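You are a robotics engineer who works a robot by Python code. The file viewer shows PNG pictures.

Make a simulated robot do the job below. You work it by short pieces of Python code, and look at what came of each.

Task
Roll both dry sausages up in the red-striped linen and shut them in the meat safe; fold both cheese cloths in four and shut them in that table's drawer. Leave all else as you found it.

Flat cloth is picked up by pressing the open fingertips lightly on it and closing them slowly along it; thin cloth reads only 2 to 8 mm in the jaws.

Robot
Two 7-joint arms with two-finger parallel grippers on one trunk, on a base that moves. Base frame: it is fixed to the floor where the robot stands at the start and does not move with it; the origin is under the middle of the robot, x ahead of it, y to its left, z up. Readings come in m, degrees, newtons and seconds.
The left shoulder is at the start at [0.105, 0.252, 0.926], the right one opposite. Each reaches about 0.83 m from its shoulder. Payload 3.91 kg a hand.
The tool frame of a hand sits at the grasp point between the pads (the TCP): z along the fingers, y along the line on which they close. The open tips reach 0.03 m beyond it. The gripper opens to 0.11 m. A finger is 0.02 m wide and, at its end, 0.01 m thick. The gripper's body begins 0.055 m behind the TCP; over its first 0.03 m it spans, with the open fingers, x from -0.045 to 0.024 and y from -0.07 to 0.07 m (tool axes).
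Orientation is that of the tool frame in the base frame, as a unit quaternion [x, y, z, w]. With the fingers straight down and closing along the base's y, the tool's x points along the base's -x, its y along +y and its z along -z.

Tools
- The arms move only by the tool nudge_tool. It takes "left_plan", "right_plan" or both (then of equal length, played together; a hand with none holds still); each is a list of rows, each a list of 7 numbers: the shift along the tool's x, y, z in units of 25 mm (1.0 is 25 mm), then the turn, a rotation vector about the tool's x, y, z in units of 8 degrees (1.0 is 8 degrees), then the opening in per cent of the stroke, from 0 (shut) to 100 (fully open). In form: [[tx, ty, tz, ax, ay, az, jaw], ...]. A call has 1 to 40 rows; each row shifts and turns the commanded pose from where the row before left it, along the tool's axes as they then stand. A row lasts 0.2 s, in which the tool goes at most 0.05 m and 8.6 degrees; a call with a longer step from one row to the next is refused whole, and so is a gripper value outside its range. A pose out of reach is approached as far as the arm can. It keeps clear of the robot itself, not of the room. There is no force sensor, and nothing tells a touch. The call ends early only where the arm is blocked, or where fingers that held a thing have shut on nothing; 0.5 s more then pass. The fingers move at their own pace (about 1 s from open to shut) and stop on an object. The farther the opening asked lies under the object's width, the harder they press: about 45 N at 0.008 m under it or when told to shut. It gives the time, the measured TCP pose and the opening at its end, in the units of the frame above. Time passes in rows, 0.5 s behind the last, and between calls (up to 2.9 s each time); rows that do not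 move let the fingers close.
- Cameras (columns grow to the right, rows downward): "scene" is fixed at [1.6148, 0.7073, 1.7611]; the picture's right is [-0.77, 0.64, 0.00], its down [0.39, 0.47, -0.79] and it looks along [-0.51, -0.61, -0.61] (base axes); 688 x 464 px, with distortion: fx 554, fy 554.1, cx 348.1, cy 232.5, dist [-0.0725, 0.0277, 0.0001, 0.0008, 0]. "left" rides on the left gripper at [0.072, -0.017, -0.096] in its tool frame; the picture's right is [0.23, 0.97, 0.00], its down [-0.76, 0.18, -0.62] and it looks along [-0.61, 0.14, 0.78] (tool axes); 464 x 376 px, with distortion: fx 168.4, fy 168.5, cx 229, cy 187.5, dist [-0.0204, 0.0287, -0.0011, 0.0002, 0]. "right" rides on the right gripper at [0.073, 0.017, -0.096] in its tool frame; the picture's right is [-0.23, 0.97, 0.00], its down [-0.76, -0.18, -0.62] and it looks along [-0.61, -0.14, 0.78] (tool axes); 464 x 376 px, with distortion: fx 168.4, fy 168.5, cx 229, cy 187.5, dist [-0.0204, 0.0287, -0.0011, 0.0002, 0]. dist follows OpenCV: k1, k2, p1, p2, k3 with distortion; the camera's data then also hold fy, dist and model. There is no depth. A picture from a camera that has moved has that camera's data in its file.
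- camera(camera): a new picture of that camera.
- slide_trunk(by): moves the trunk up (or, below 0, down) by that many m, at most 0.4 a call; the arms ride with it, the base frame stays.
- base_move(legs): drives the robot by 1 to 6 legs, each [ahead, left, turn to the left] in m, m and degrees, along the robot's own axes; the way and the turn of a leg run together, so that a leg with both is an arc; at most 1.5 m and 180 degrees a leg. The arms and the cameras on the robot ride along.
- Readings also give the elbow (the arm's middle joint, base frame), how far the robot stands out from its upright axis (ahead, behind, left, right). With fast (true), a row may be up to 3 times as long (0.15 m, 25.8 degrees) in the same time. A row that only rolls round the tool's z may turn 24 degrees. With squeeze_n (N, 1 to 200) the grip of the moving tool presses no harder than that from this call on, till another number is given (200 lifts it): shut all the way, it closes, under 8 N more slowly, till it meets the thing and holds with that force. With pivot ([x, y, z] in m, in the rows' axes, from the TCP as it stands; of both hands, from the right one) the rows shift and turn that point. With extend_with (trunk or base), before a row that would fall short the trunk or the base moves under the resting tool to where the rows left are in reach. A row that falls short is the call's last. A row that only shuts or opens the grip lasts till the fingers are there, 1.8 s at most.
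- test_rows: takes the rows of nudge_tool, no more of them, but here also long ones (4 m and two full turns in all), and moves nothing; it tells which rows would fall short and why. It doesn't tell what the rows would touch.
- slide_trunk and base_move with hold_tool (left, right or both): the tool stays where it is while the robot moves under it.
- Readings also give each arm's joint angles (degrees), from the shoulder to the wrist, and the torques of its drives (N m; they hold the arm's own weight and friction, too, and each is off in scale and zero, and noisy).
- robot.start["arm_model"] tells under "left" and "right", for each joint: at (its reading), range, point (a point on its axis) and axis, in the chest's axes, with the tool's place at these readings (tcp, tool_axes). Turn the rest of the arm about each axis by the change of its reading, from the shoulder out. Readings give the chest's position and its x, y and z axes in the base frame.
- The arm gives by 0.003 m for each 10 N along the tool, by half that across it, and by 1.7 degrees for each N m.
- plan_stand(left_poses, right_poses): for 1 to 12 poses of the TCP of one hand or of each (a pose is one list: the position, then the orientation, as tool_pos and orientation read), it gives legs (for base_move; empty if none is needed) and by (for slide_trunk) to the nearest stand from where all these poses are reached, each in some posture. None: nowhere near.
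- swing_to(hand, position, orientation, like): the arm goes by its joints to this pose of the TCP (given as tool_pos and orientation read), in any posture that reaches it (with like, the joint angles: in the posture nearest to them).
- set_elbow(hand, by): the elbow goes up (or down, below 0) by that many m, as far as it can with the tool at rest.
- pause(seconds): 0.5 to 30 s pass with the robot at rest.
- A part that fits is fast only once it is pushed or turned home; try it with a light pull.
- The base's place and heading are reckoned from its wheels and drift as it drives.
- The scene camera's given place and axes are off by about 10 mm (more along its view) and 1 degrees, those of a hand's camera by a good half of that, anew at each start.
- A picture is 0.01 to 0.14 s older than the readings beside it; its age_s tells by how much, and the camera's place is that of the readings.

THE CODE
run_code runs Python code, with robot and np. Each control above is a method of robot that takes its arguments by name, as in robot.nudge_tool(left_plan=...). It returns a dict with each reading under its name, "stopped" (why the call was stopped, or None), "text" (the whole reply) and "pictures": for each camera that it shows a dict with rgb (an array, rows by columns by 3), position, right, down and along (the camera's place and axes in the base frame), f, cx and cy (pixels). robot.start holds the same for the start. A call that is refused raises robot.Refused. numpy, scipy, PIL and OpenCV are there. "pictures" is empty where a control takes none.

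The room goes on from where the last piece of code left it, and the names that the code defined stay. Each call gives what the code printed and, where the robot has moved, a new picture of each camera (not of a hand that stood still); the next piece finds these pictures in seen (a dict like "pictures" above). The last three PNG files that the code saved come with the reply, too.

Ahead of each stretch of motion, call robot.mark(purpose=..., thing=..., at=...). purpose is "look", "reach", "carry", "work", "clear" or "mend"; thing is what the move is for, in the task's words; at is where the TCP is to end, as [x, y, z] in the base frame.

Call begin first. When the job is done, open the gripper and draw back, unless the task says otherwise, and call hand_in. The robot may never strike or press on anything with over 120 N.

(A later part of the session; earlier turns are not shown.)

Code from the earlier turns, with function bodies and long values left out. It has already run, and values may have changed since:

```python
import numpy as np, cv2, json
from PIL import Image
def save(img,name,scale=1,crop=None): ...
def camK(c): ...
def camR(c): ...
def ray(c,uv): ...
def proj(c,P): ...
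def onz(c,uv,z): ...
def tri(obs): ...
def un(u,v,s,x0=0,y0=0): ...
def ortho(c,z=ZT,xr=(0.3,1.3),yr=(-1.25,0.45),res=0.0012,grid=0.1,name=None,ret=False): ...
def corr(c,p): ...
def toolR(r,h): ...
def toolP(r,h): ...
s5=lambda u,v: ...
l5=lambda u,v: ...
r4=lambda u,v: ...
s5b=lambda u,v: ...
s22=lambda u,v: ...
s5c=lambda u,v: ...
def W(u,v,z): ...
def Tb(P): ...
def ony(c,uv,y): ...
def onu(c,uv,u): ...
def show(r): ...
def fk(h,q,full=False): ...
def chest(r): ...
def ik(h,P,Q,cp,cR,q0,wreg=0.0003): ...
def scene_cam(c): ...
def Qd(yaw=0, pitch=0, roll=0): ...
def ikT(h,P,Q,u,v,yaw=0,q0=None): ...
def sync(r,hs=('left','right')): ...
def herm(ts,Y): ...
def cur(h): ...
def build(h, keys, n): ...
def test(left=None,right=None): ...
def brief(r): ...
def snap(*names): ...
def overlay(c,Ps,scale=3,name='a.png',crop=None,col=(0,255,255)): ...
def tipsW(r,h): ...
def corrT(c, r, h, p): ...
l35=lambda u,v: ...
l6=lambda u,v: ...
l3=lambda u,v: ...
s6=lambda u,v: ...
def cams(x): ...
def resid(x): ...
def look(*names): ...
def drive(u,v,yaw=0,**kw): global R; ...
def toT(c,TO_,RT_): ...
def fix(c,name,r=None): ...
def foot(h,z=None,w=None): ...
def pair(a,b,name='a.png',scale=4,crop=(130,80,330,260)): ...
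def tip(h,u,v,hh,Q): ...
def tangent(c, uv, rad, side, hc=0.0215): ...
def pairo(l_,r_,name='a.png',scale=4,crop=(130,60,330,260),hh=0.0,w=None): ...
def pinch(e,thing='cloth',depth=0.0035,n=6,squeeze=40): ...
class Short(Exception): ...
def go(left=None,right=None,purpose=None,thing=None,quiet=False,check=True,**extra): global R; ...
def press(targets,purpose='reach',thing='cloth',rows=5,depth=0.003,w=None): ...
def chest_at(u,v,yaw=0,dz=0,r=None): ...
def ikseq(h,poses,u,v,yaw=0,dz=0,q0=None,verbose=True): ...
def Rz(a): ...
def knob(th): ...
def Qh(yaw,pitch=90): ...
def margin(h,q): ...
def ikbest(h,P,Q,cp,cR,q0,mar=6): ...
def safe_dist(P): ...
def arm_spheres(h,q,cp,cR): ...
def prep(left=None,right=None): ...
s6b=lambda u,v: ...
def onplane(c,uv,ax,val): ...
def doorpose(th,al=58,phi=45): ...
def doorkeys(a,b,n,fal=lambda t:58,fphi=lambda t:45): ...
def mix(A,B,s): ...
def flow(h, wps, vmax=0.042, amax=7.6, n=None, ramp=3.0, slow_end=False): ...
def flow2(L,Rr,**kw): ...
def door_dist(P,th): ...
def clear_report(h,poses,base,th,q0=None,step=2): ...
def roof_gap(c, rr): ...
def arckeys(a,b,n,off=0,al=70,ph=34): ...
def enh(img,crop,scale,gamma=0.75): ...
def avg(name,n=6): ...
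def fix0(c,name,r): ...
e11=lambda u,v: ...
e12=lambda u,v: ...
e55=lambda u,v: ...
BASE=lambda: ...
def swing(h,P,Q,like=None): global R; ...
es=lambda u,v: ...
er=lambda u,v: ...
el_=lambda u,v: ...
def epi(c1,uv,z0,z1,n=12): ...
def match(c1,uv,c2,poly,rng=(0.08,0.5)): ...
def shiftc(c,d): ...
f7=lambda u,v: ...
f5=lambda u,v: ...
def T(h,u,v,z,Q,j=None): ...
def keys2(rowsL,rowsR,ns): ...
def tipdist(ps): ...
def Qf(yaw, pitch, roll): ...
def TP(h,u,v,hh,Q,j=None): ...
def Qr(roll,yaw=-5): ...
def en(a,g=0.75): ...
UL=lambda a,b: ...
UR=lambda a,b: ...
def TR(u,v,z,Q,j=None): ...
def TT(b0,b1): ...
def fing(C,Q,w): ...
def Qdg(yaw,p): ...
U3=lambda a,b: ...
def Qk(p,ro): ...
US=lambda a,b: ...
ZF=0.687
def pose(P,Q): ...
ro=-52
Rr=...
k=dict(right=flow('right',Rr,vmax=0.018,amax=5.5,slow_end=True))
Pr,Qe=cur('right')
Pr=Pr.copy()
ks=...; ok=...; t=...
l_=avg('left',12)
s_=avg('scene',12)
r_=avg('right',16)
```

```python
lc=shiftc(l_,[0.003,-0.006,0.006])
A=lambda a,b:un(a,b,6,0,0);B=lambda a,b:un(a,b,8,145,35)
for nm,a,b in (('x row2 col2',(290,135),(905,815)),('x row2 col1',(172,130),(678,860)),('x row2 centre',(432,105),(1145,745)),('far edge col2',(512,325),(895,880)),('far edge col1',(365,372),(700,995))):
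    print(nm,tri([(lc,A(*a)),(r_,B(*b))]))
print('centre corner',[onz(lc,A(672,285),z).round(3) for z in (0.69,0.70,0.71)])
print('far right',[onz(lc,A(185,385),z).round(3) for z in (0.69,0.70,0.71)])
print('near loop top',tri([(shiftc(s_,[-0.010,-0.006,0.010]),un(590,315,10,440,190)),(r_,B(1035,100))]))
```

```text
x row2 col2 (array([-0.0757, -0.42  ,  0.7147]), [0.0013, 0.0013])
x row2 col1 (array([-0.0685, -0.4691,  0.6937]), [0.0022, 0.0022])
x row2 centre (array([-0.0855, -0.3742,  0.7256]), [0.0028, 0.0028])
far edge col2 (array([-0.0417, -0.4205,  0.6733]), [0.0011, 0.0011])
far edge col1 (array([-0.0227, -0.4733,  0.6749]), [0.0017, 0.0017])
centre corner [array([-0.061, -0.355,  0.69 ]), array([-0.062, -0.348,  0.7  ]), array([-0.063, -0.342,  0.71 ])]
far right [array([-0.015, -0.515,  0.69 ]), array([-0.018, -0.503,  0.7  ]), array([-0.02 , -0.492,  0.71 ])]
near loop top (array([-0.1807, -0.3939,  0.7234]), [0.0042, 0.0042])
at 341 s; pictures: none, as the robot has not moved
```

```python
r1=r_
Qy=Qd(-88)
k=dict(right=flow('right',[TR(-0.115,-0.42,0.80,Qd(-55),0.026),TR(-0.120,-0.392,0.752,Qy,0.024)],vmax=0.03,amax=8));print(len(k['right']));t=test(**k)
if 'every row' in t['text']:
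    r=go(**k,purpose='mend',thing='green cheese cloth')
    r_=avg('right',8)
    Image.fromarray(enh(r_['rgb'],(60,0,400,250),4,0.65)).save('r.png')
```

```text
14
every row is in reach
stopped: None t 344.1
left [-0.0219 -0.1152  0.9485] err [-0.0003  0.0003  0.0003] 0.2 jaw 0.0518 q [61.8, 38.9, -45.8, 107.1, -120.0, 102.6, -138.2] tq [18.61, 2.75, 8.53, 2.55, -0.15, -0.12, -0.09] elbow [-0.25  0.11  1.05]
right [-0.1206 -0.3923  0.7823] err [-0.0006 -0.0003  0.0003] 0.2 jaw 0.0258 q [76.3, 21.6, -98.4, 98.5, -120.9, 76.2, -9.1] tq [18.95, -0.74, 10.57, 4.58, -0.12, 0.1, 0.03] elbow [-0.18 -0.68  1.06]
base [-0.492  -0.3385] -0.3 trunk [-0.476, 0.038]
at 344 s; pictures: scene, right, r.png
```

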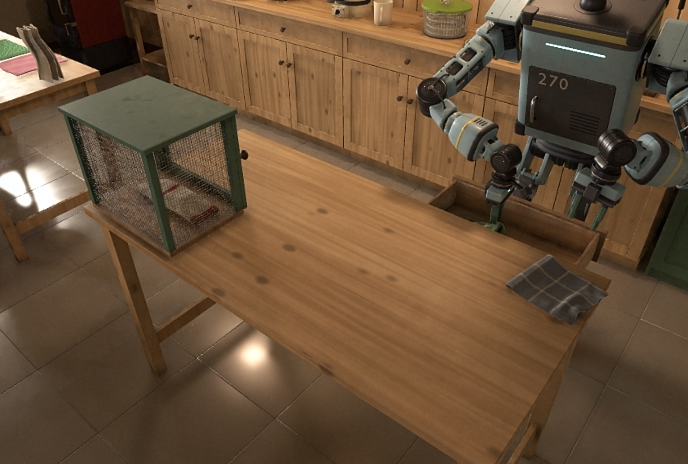

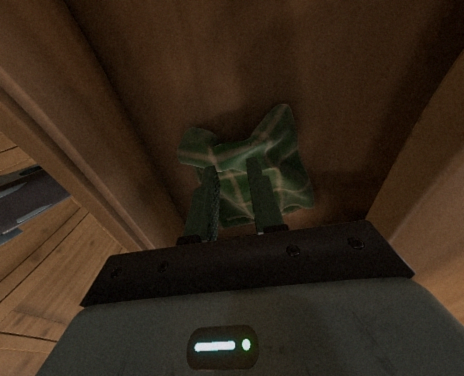

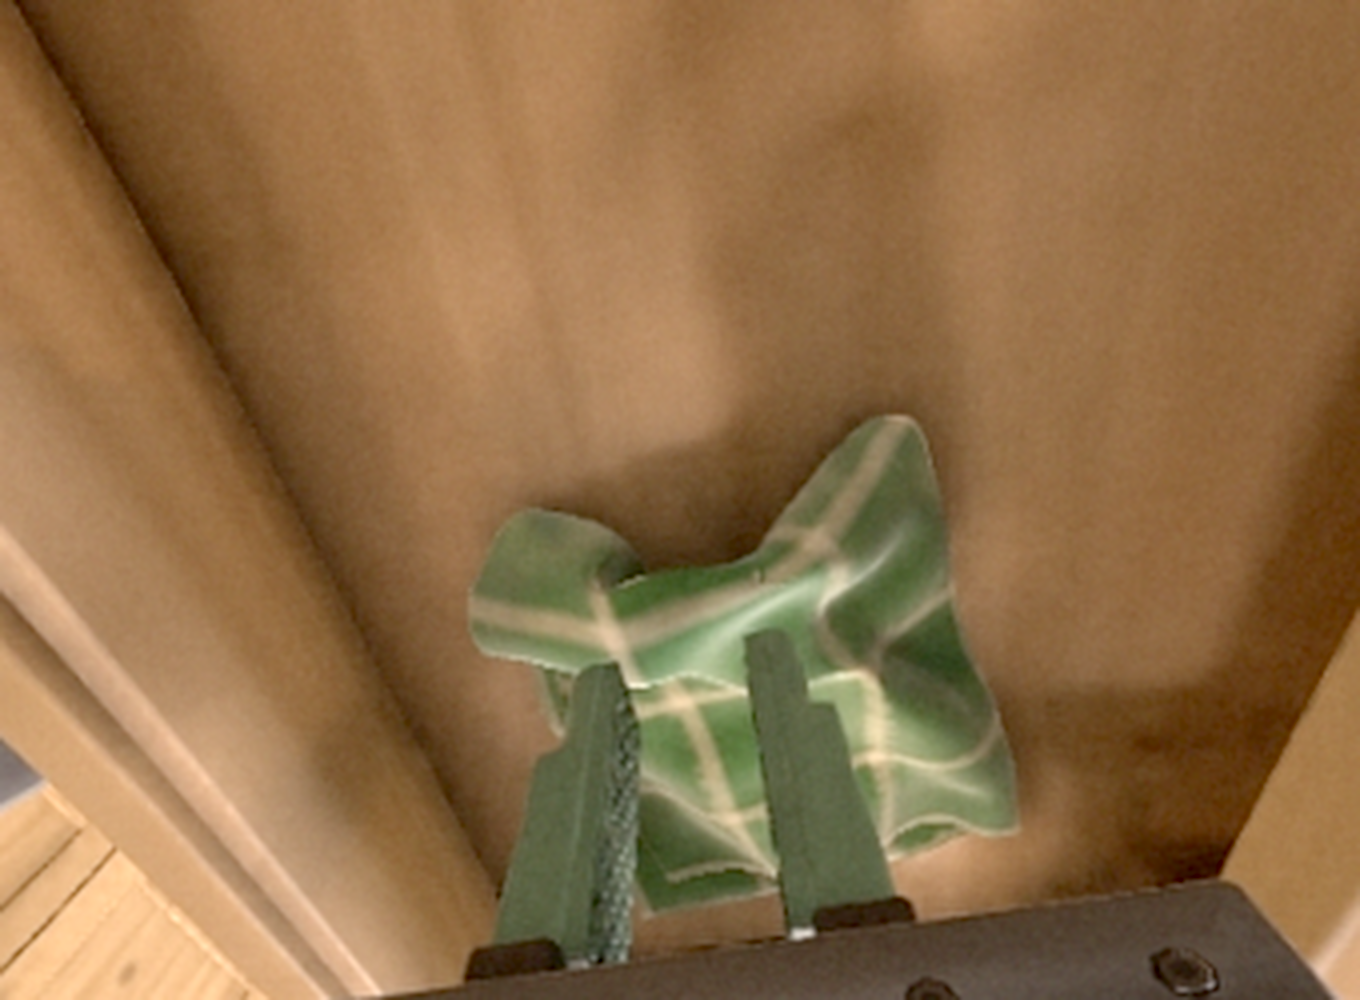

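```python
C4=lambda a,b:un(a,b,4,60,0)
for nm,a,b in (('L3 corner',(75,432),(648,913)),('L4 corner',(238,497),(668,877)),('row1 centre',(1085,450),(612,635)),('row1 col2',(848,535),(685,698)),('row1 col1',(575,640),(730,825)),('row2 col2',(905,815),(868,680)),('row2 col1',(678,860),(880,765)),('row2 centre',(1145,745),(818,542)),('near centre',(1035,100),(472,610)),('far col1',(700,995),(997,745))):
    print(nm,tri([(r1,B(*a)),(r_,C4(*b))]))
print('centre corner',tri([(lc,A(672,285)),(r_,C4(900,415))]))
```

```text
L3 corner (array([-0.1724, -0.571 ,  0.6687]), [0.0005, 0.0005])
L4 corner (array([-0.1557, -0.5418,  0.6739]), [0.0013, 0.0013])
row1 centre (array([-0.1382, -0.3861,  0.7343]), [0.0007, 0.0007])
row1 col2 (array([-0.1277, -0.4239,  0.7086]), [0.0, 0.0])
row1 col1 (array([-0.1217, -0.4779,  0.7104]), [0.0002, 0.0002])
row2 col2 (array([-0.0759, -0.4208,  0.7191]), [0.0004, 0.0004])
row2 col1 (array([-0.0685, -0.4694,  0.7002]), [0.0005, 0.0005])
row2 centre (array([-0.0864, -0.3753,  0.7295]), [0.002, 0.002])
near centre (array([-0.1819, -0.3859,  0.7038]), [0.0001, 0.0001])
far col1 (array([-0.029 , -0.4725,  0.6944]), [0.0023, 0.0023])
centre corner (array([-0.0577, -0.3645,  0.6766]), [0.0016, 0.0016])
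at 344 s; pictures: none, as the robot has not moved
```

```python
ZF=0.669
r=go(right=[(3,)+TR(-0.118,-0.397,0.705,Qy,0.024),(6,)+TR(-0.117,-0.397,0.680,Qy,0.04),(7,)+TR(-0.117,-0.397,0.676,Qy,0.046),(12,)+TR(-0.117,-0.397,0.675,Qy,0.105)],purpose='mend',thing='green cheese cloth')
r_=avg('right',6)
Image.fromarray(enh(r_['rgb'],(40,0,424,260),3,0.65)).save('r.png')
```

```text
stopped: None t 346.8
left [-0.0224 -0.1153  0.9485] err [-0.0007  0.0001  0.0003] 0.1 jaw 0.0518 q [61.8, 38.9, -45.8, 107.1, -120.0, 102.6, -138.3] tq [19.65, 2.47, 8.74, 2.61, -0.08, -0.07, -0.09] elbow [-0.25  0.11  1.05]
right [-0.1176 -0.3959  0.7081] err [-0.0006  0.0011  0.0031] 0.3 jaw 0.1044 q [70.2, 18.4, -101.0, 86.4, -125.3, 68.3, -13.5] tq [16.4, -0.1, 7.09, 1.93, -0.22, 0.02, -0.03] elbow [-0.2  -0.66  1.03]
base [-0.4921 -0.3385] -0.3 trunk [-0.476, 0.038]
at 347 s; pictures: scene, right, r.png
```

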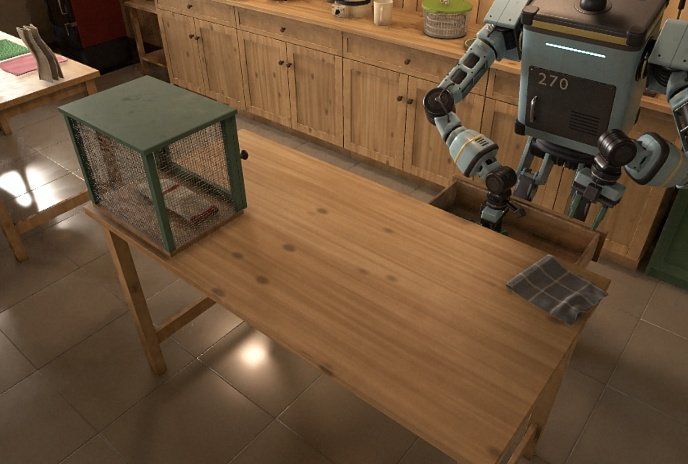

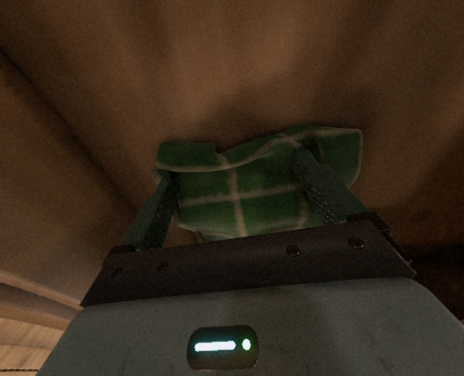

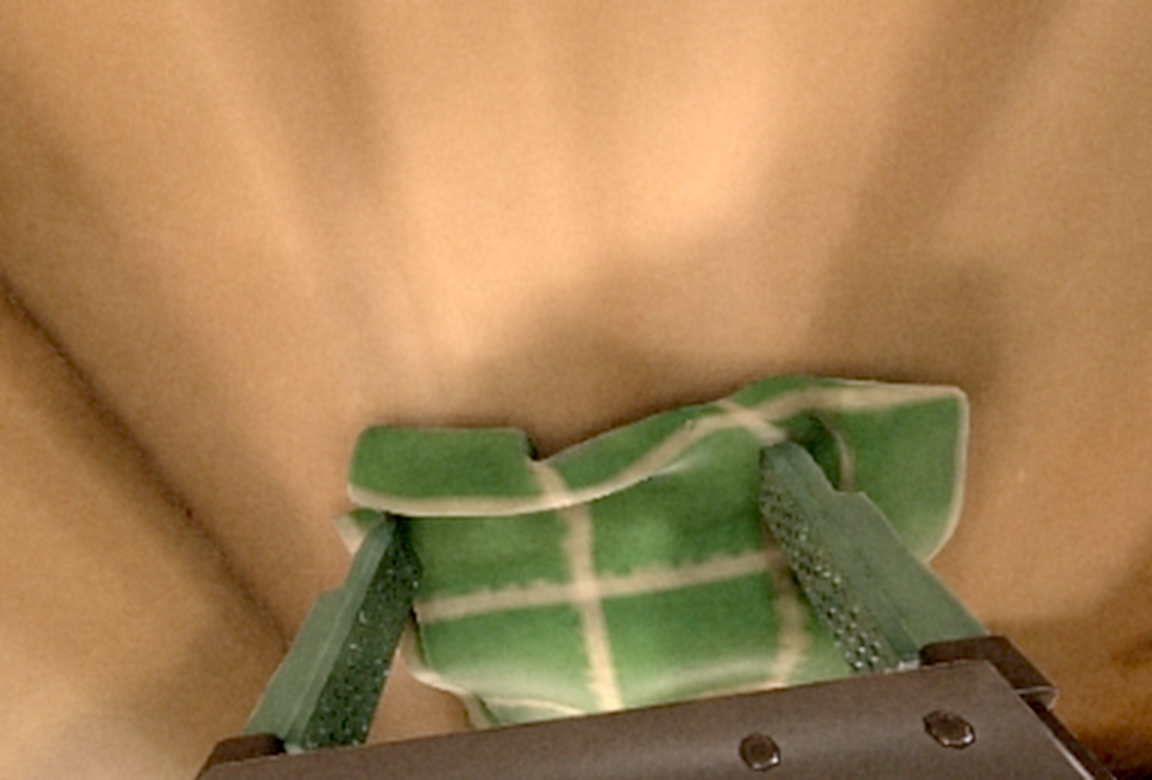

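```python
ZF=0.675
r=go(right=flow('right',[TR(-0.117,-0.40,0.72,Qy,0.10),TR(-0.115,-0.45,0.775,Qy,0.06),TR(-0.112,-0.50,0.785,Qy,0.03)],vmax=0.025,ramp=2),purpose='mend',thing='green cheese cloth',quiet=True)
r2=r_;r_=avg('right',8);l_=avg('left',8)
Image.fromarray(enh(r_['rgb'],(100,0,380,240),4,0.65)).save('r.png')
Image.fromarray(enh(l_['rgb'],(0,0,200,130),5,0.55)).save('l.png')
Image.fromarray(en(ortho(r_,ZF+0.008,(-0.25,0.04),(-0.62,-0.28),0.0004,0.02,ret=True))).save('o.png')
```

```text
at 349 s; pictures: scene, right, r.png, l.png, o.png
```

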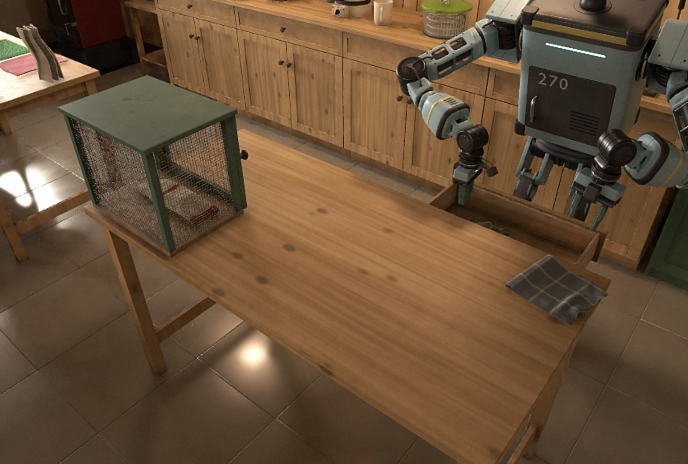

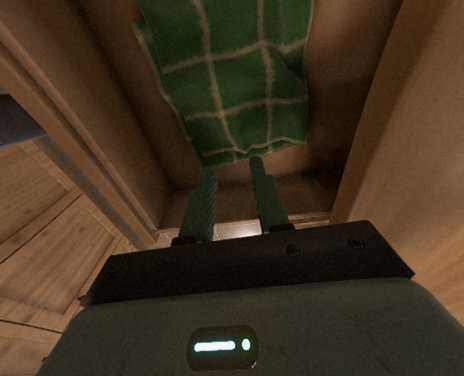

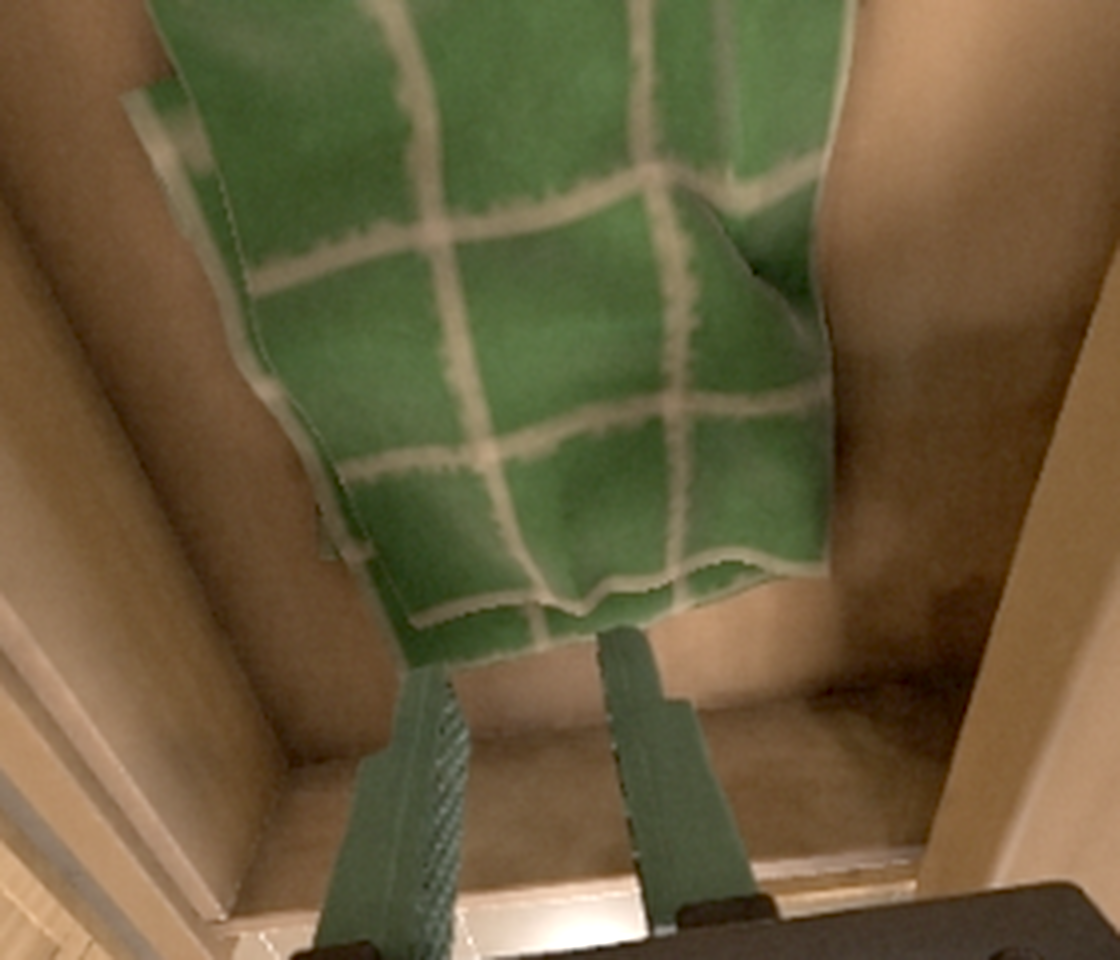

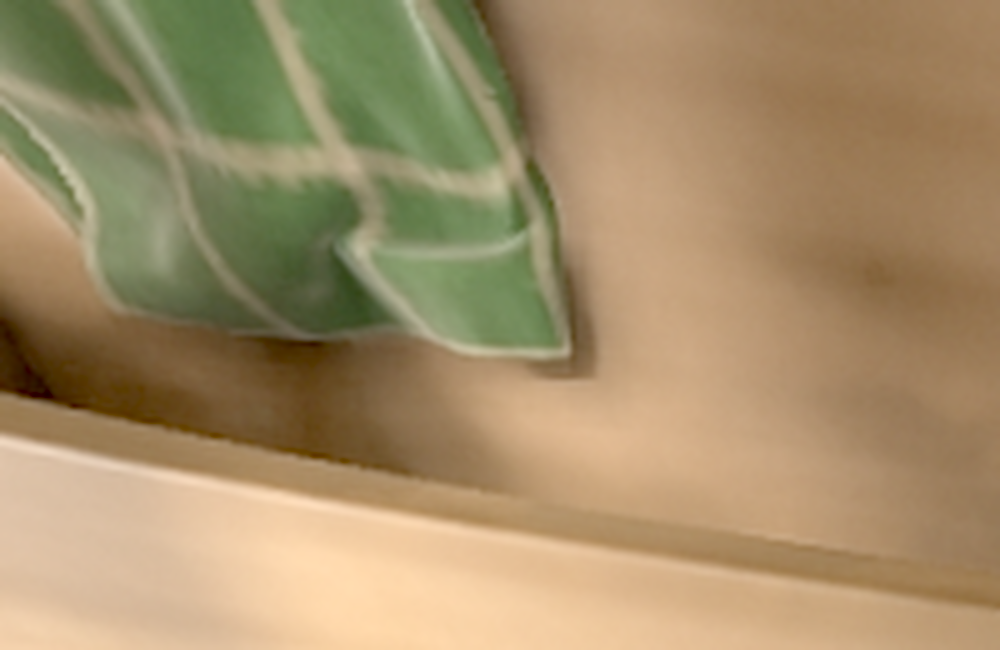

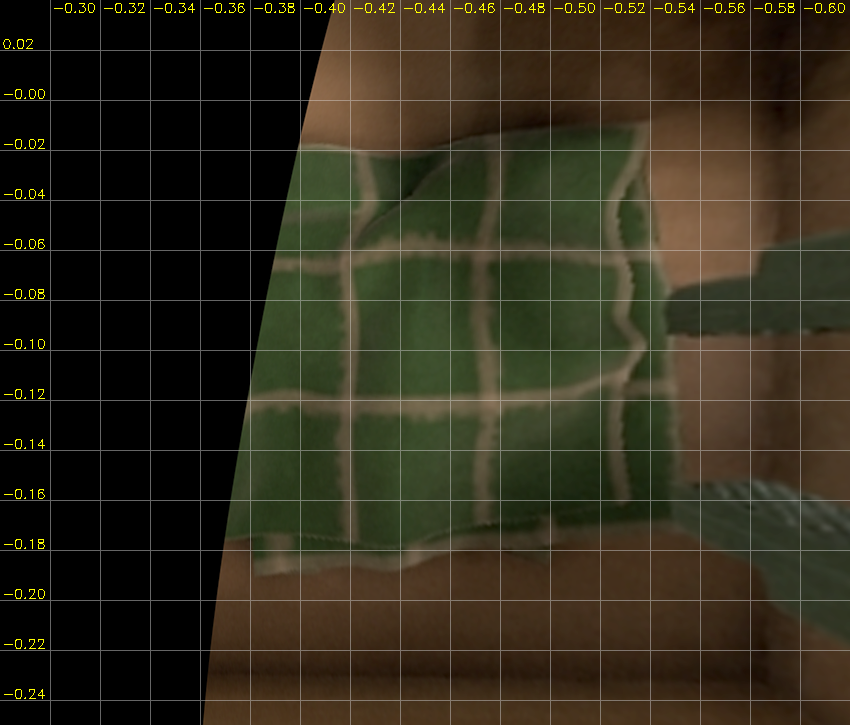

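```python
Qp=Qd(2)
k=dict(right=flow('right',[TR(-0.106,-0.518,0.76,Qd(-35),0.034),TR(-0.102,-0.522,0.722,Qp,0.034)],vmax=0.03,amax=8));print(len(k['right']));t=test(**k)
if 'every row' in t['text']:
    r=go(**k,purpose='mend',thing='green cheese cloth')
    r3=r_;r_=avg('right',8)
    a=enh(r_['rgb'],(130,30,350,230),5,0.65).copy()
    for u,v in (proj(r_,foot('right',ZF+0.003))-[130,30]+.5)*5: cv2.circle(a,(int(u),int(v)),3,(0,255,255),-1)
    Image.fromarray(a).save('r.png')
    Image.fromarray(en(ortho(r_,ZF+0.002,(-0.22,0.02),(-0.60,-0.40),0.0003,0.02,ret=True))).save('o.png')
```

```text
14
every row is in reach
stopped: None t 352.1
left [-0.022  -0.1154  0.9486] err [-0.0003  0.0001  0.0004] 0.2 jaw 0.0518 q [61.7, 38.9, -45.8, 107.0, -120.1, 102.5, -138.3] tq [19.28, 2.32, 8.68, 2.78, -0.09, -0.11, -0.08] elbow [-0.25  0.11  1.05]
right [-0.1023 -0.5222  0.7521] err [-0.0003 -0.0002  0.0001] 0.3 jaw 0.0336 q [84.6, 36.5, -112.8, 99.6, -116.2, 60.0, -108.1] tq [18.85, 1.39, 9.64, 2.92, 0.08, 0.01, 0.03] elbow [-0.2  -0.76  1.11]
base [-0.4921 -0.3385] -0.3 trunk [-0.476, 0.038]
at 352 s; pictures: scene, right, r.png, o.png
```

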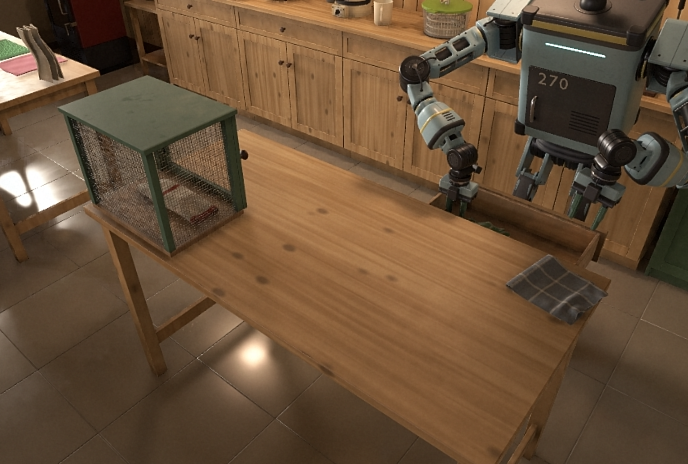

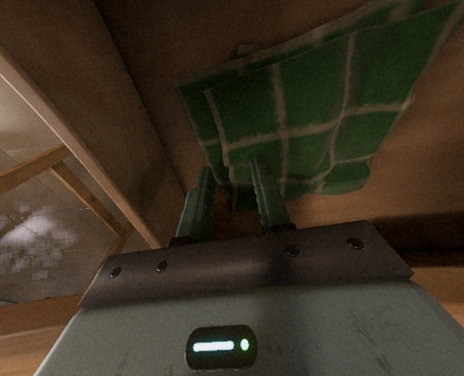

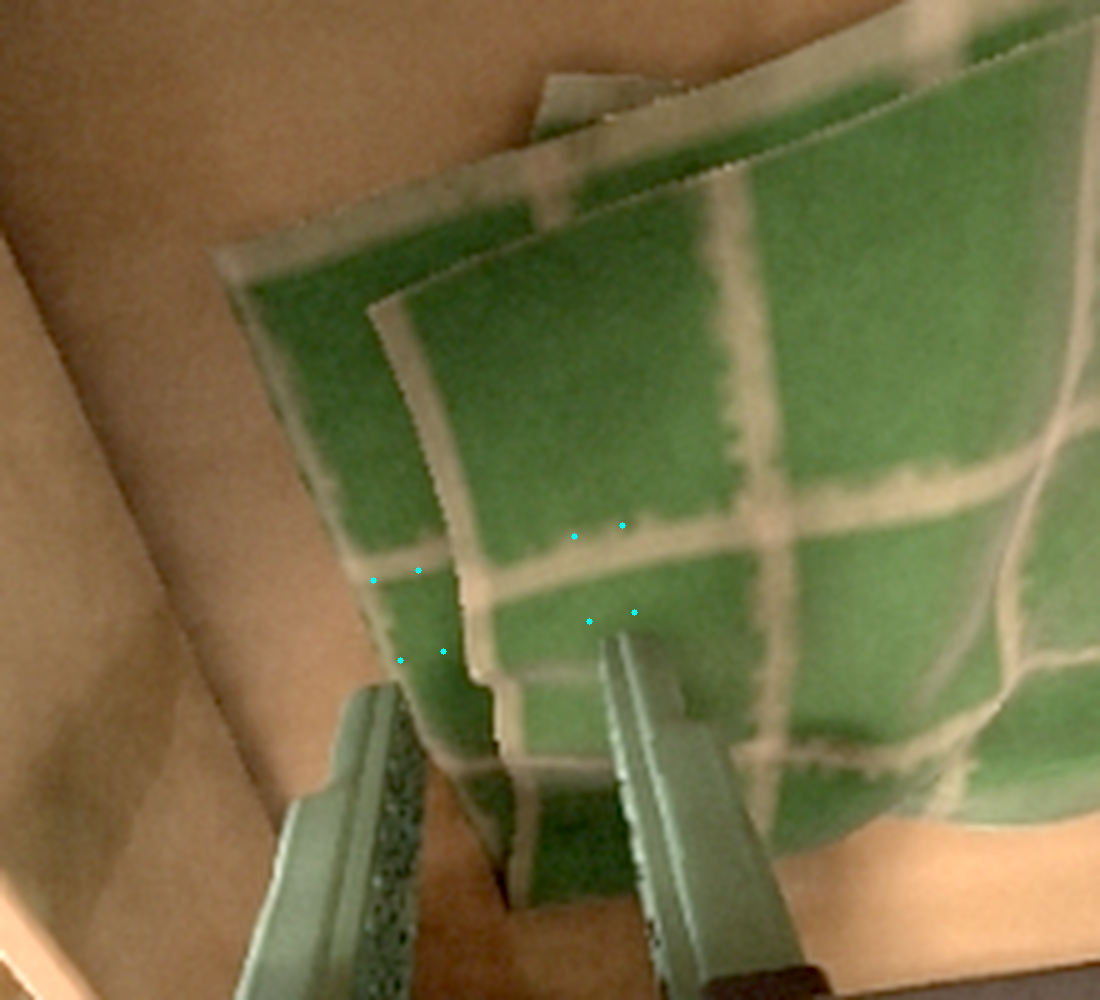

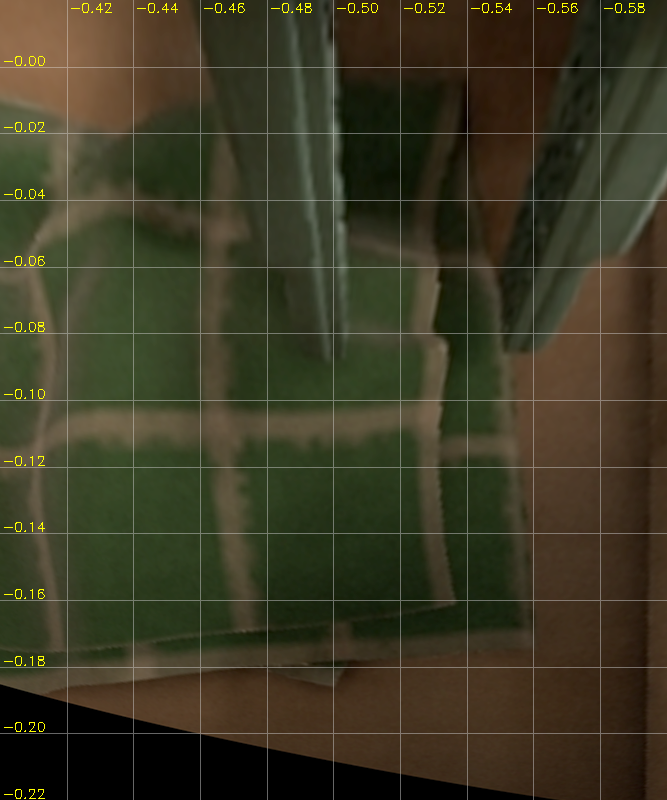

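```python
import inspect
print(cur('right'))
print(cur('left'))
```

```text
(array([-0.102, -0.522,  0.752]), array([[-0.9994, -0.0349,  0.    ],
       [-0.0349,  0.9994,  0.    ],
       [ 0.    ,  0.    , -1.    ]]))
(array([-0.0217, -0.1155,  0.9482]), array([[-0.9865,  0.1394,  0.0863],
       [ 0.1319,  0.9874, -0.0876],
       [-0.0974, -0.075 , -0.9924]]))
at 352 s; pictures: none, as the robot has not moved
```

```python
cs=avg('scene',4);cr=avg('right',4);cl=avg('left',4)
save(cs['rgb'],'s.png',2);save(cr['rgb'],'r.png',2);save(cl['rgb'],'l.png',2)
```

```text
at 352 s; pictures: s.png, r.png, l.png
```

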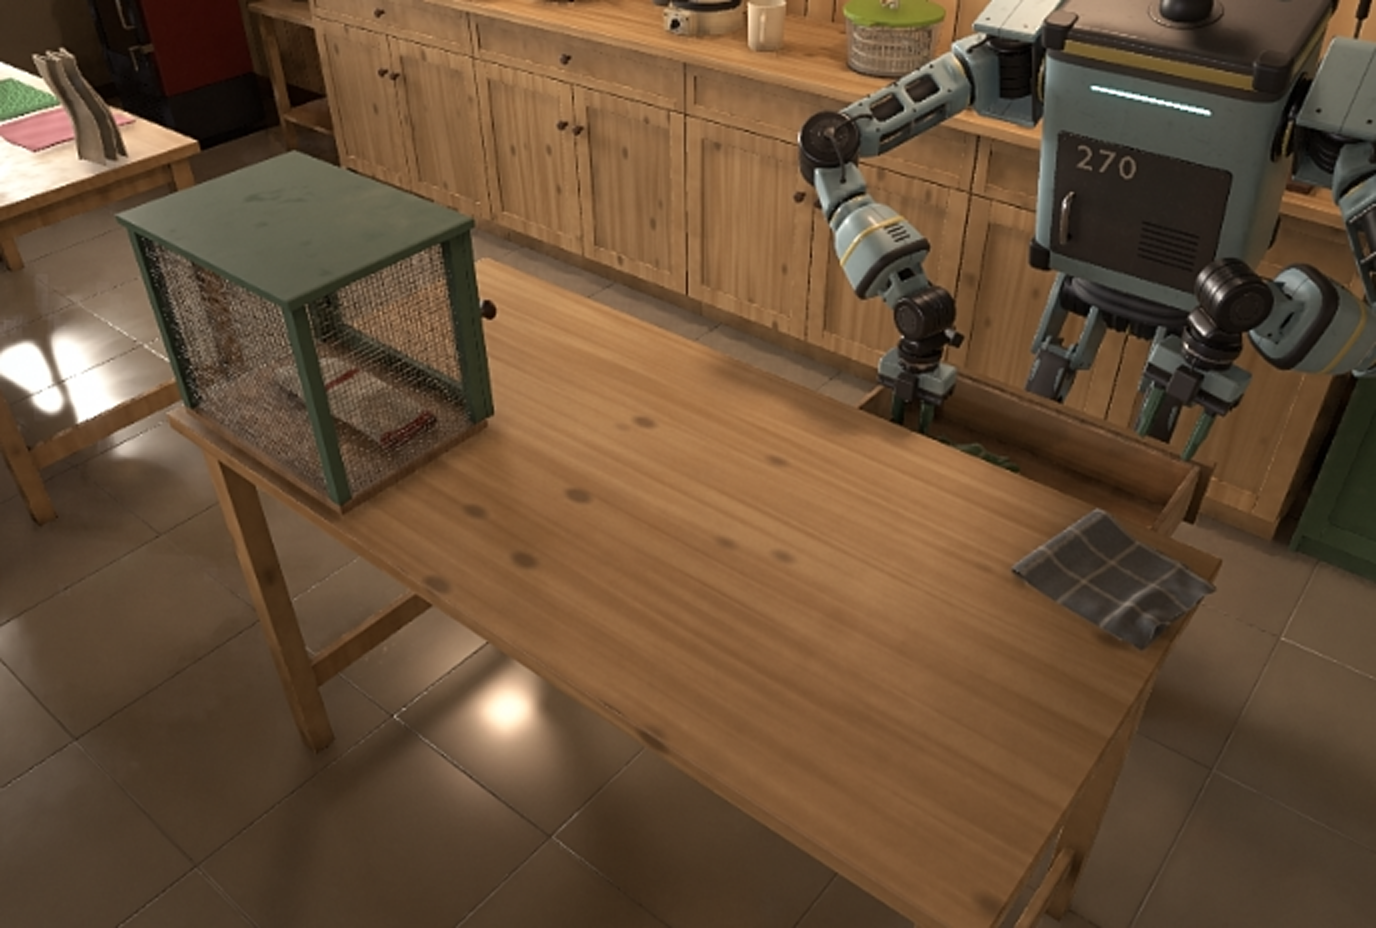

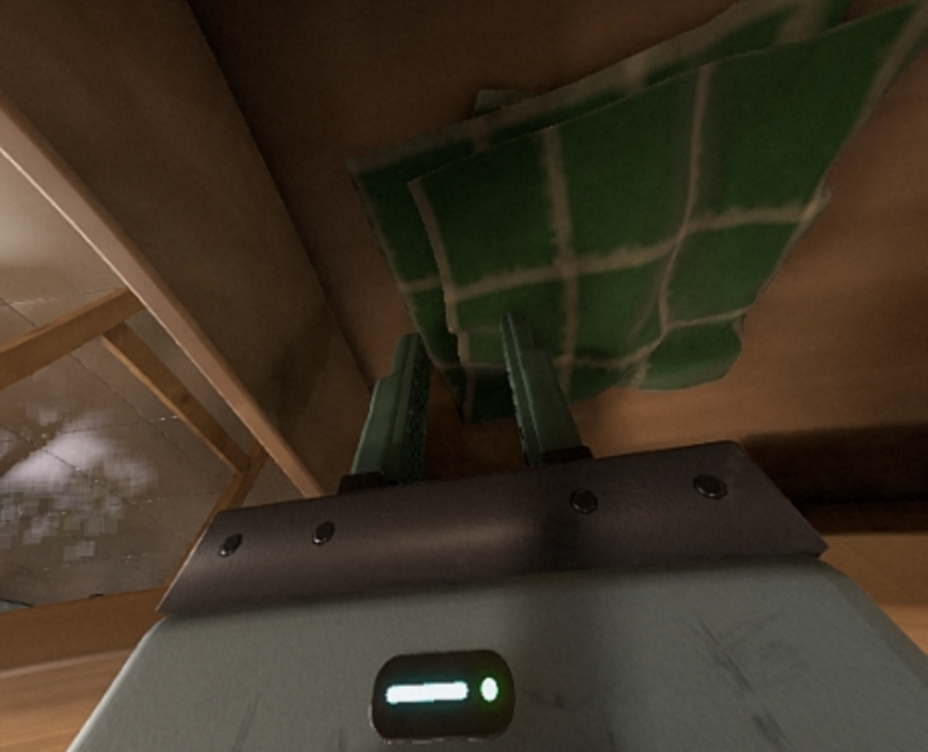

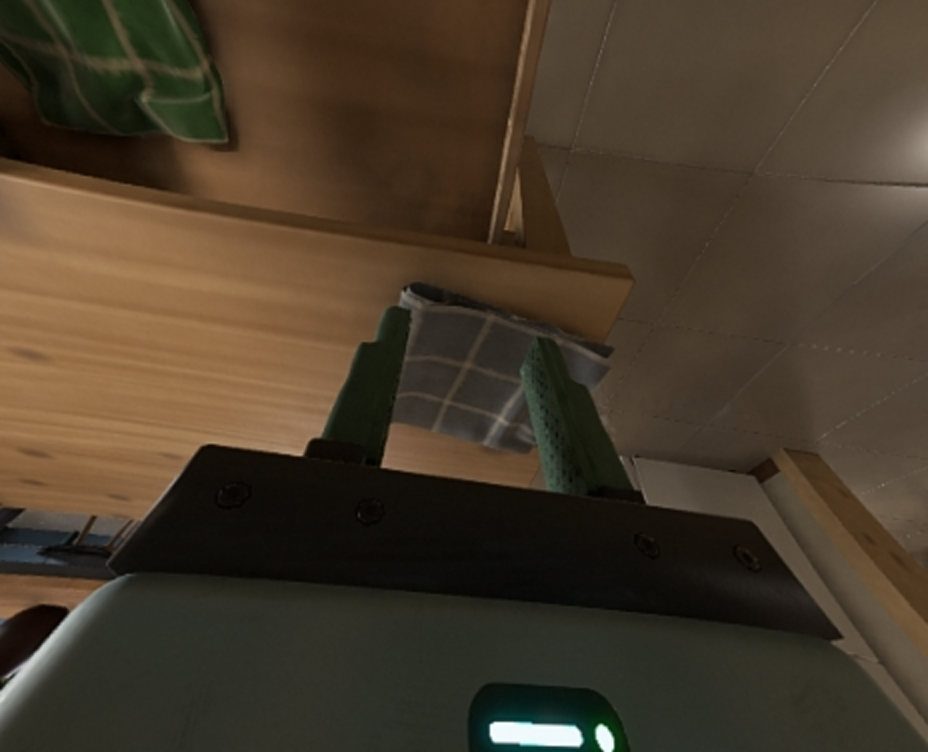

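```python
ps=foot('right',0.682)
overlay(cr,ps+np.array([0,-0.003,0]),scale=5,name='a.png',crop=(150,20,400,240))
print(ps.round(3))
ortho(cr,z=0.682,xr=(-0.25,0.05),yr=(-0.62,-0.28),res=0.0004,grid=0.05,name='b.png')
```

```text
[[-0.092 -0.539  0.682]
 [-0.091 -0.549  0.682]
 [-0.112 -0.539  0.682]
 [-0.111 -0.549  0.682]
 [-0.093 -0.505  0.682]
 [-0.093 -0.495  0.682]
 [-0.113 -0.506  0.682]
 [-0.113 -0.496  0.682]]
at 352 s; pictures: a.png, b.png
```

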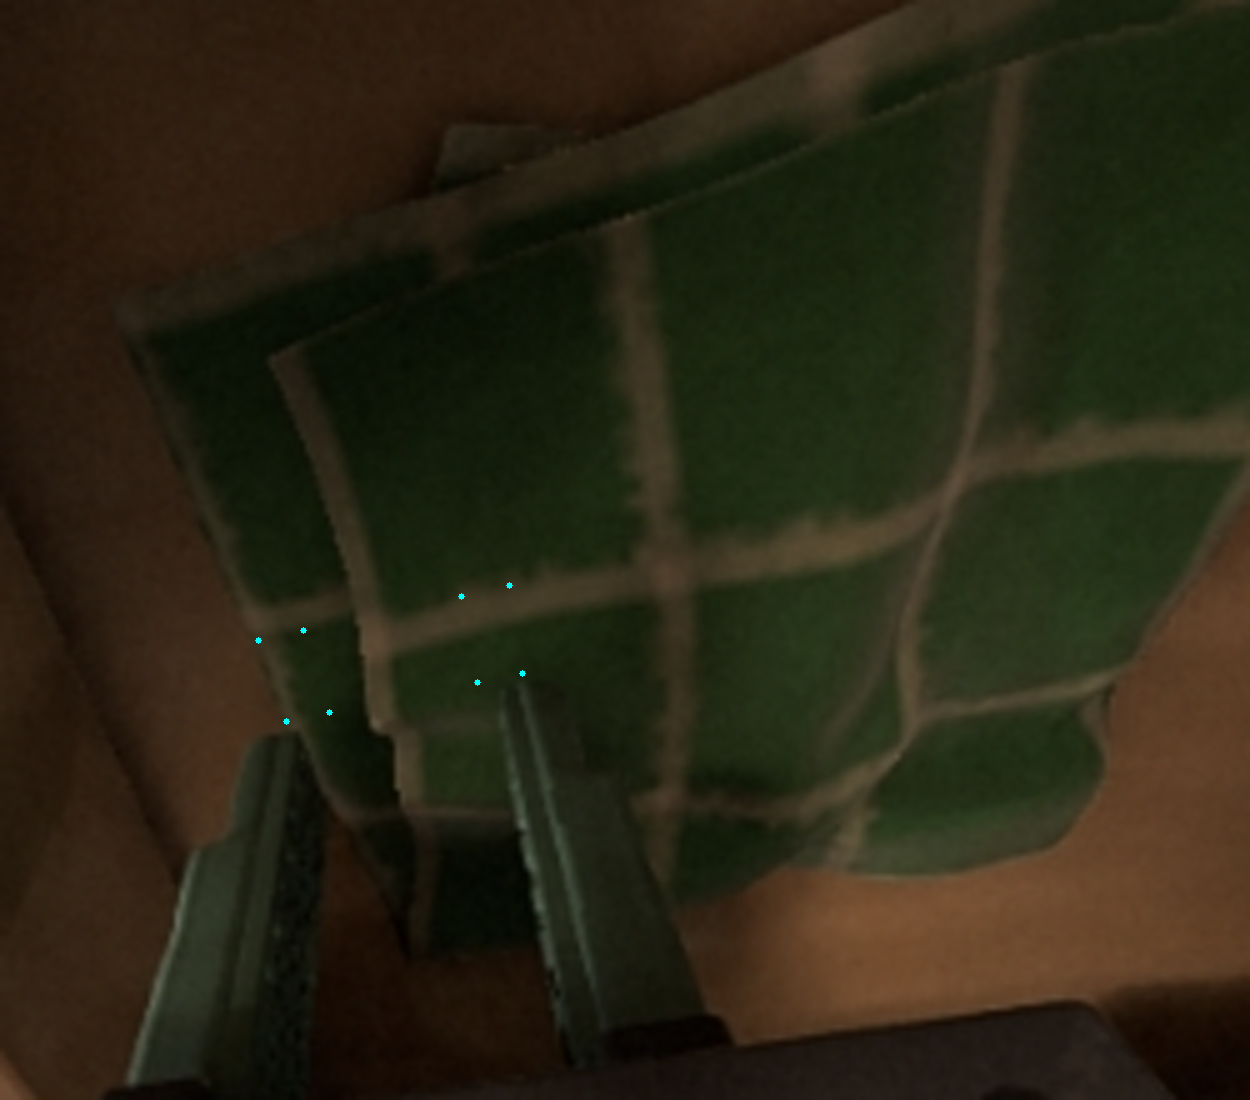

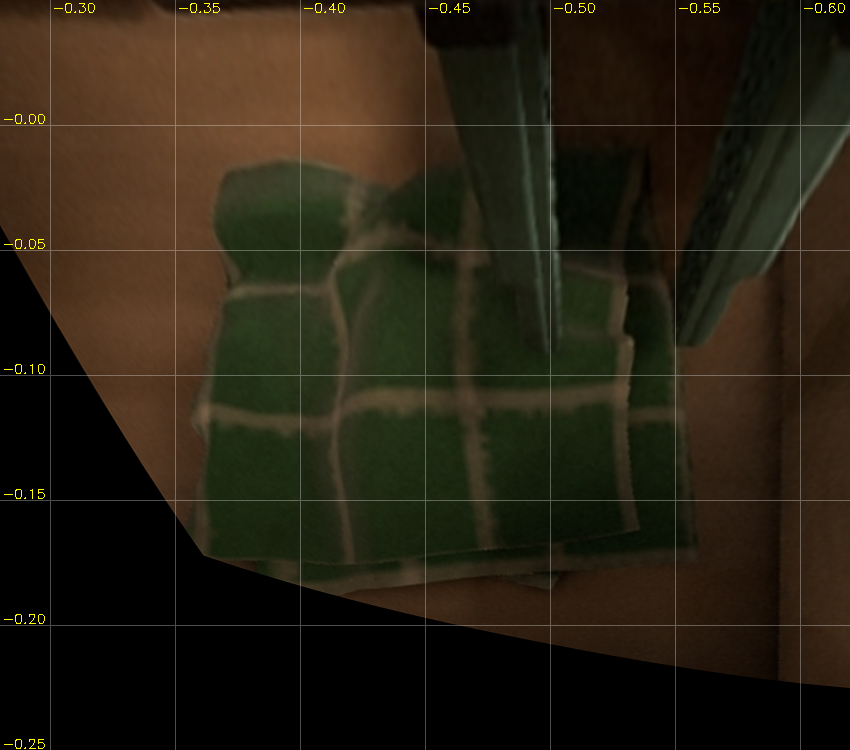

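```python
Q=Qd(2)
r=go(right=[(3,)+TR(-0.102,-0.524,0.688,Q,0.034),(5,)+TR(-0.102,-0.524,0.6735,Q,0.034)],purpose='reach',thing='green cheese cloth')
```

```text
stopped: None t 353.6
left [-0.0228 -0.1153  0.9484] err [-0.0011  0.0002  0.0002] 0.2 jaw 0.0518 q [61.7, 38.9, -45.9, 106.9, -120.1, 102.4, -138.3] tq [18.94, 2.17, 8.52, 2.88, -0.09, -0.11, -0.08] elbow [-0.25  0.11  1.05]
right [-0.1019 -0.5238  0.7083] err [0.0001 0.0002 0.0048] 0.5 jaw 0.0336 q [79.8, 34.0, -113.3, 92.3, -118.1, 54.9, -110.2] tq [14.15, 2.11, 5.62, 0.5, -0.54, 0.08, 0.0] elbow [-0.2  -0.75  1.08]
base [-0.4921 -0.3385] -0.3 trunk [-0.476, 0.038]
at 354 s; pictures: scene, right
```

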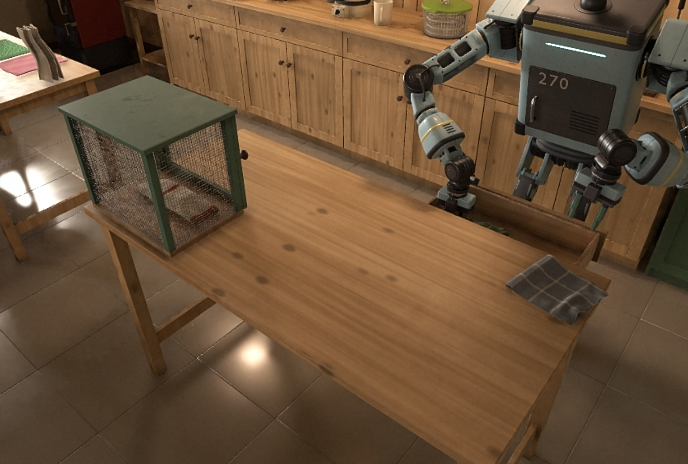

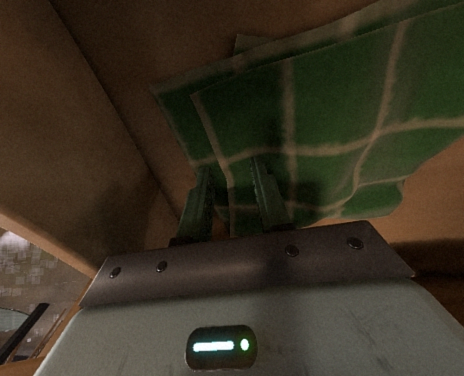

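```python
r=go(right=[(8,None,None,0.0)],purpose='work',thing='green cheese cloth',squeeze_n=40)
cr=avg('right',4);Image.fromarray(enh(cr['rgb'],(120,20,400,260),4)).save('a.png')
```

```text
stopped: None t 355.7
left [-0.0225 -0.1152  0.9486] err [-0.0009  0.0003  0.0004] 0.2 jaw 0.0518 q [61.7, 38.9, -45.8, 107.0, -120.1, 102.5, -138.3] tq [19.37, 2.32, 8.79, 2.85, -0.11, -0.13, -0.1] elbow [-0.25  0.11  1.05]
right [-0.101  -0.5228  0.7085] err [0.001  0.0012 0.005 ] 0.7 jaw 0.0016 q [79.8, 33.9, -113.3, 92.3, -118.4, 54.9, -110.1] tq [13.98, 2.48, 4.76, 0.16, -0.16, 0.37, -0.03] elbow [-0.2  -0.75  1.08]
base [-0.4921 -0.3385] -0.3 trunk [-0.476, 0.038]
at 356 s; pictures: scene, right, a.png
```

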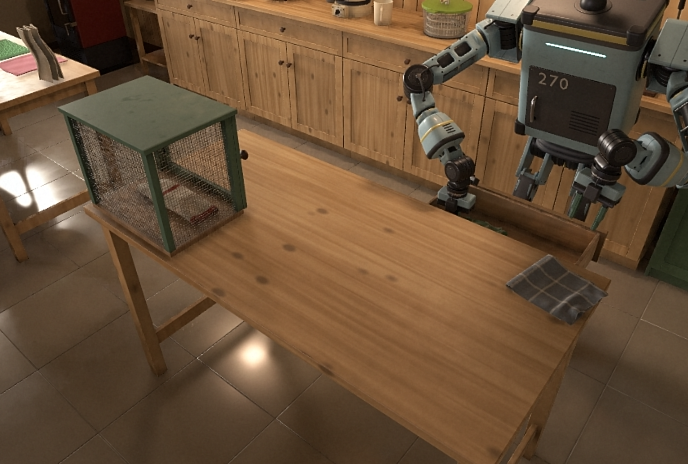

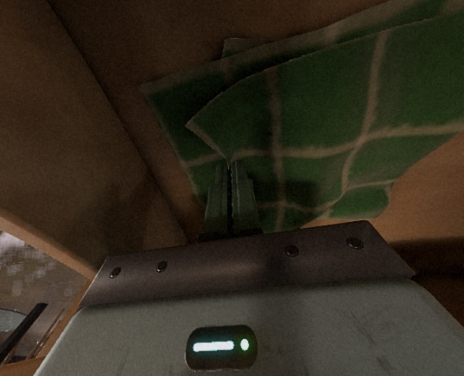

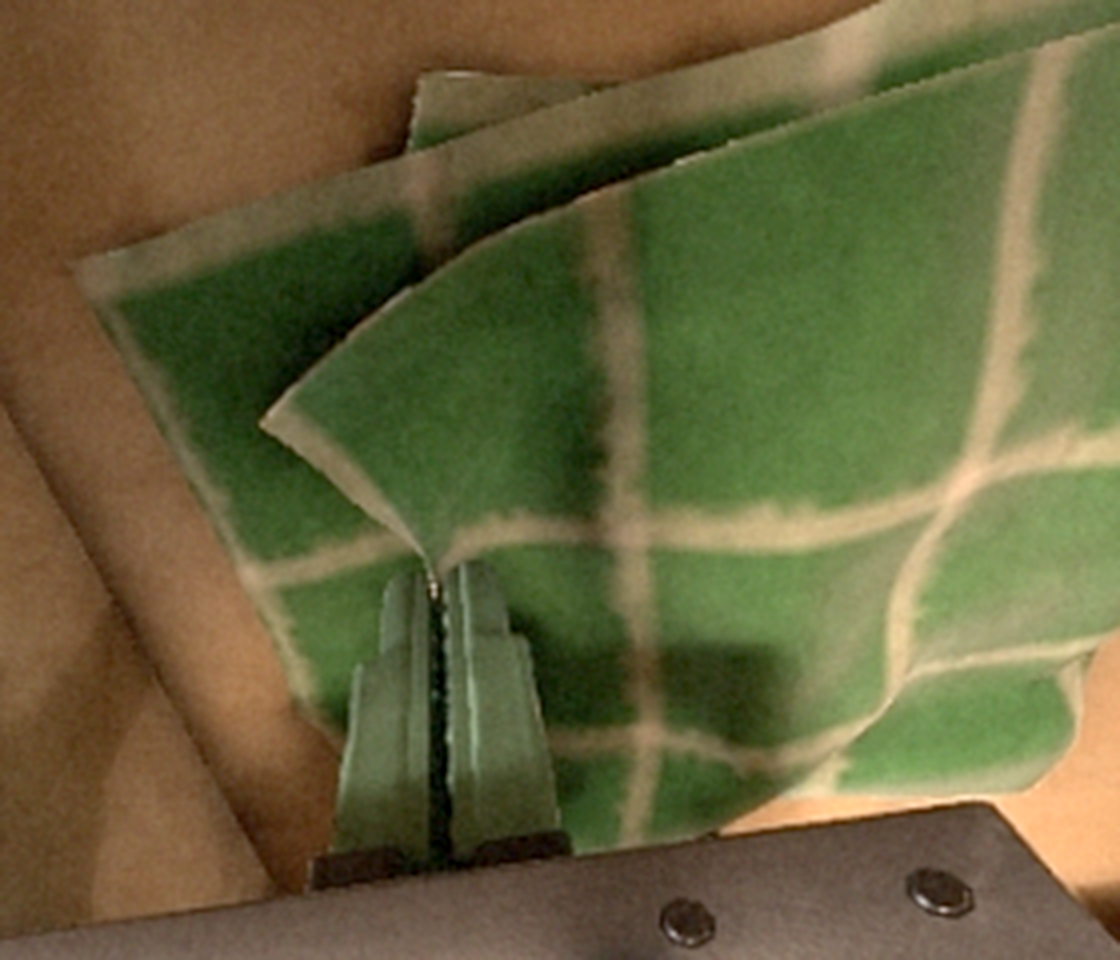

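```python
Q=Qd(2,0,2)
r=go(right=[(1,)+TR(-0.102,-0.524,0.681,Qd(2),0.0),(2,)+TR(-0.102,-0.527,0.686,Qd(2),0.010),(5,)+TR(-0.102,-0.529,0.712,Q,0.036)],purpose='mend',thing='green cheese cloth')
cr=avg('right',4);Image.fromarray(enh(cr['rgb'],(120,20,400,260),4)).save('a.png')
ortho(cr,z=0.682,xr=(-0.25,0.05),yr=(-0.62,-0.28),res=0.0004,grid=0.05,name='b.png')
```

```text
stopped: None t 357.1
left [-0.0219 -0.1153  0.9488] err [-0.0002  0.0001  0.0006] 0.2 jaw 0.0518 q [61.8, 38.9, -45.8, 107.0, -120.1, 102.5, -138.3] tq [18.61, 2.26, 8.69, 2.84, -0.12, -0.1, -0.11] elbow [-0.25  0.11  1.05]
right [-0.102  -0.5305  0.7428] err [-0.     -0.0004  0.0008] 0.2 jaw 0.0364 q [83.1, 38.2, -112.2, 98.6, -116.1, 57.0, -110.9] tq [19.61, 2.09, 9.42, 3.33, 0.01, 0.15, 0.04] elbow [-0.21 -0.77  1.1 ]
base [-0.4921 -0.3385] -0.3 trunk [-0.476, 0.038]
at 357 s; pictures: scene, right, a.png, b.png
```

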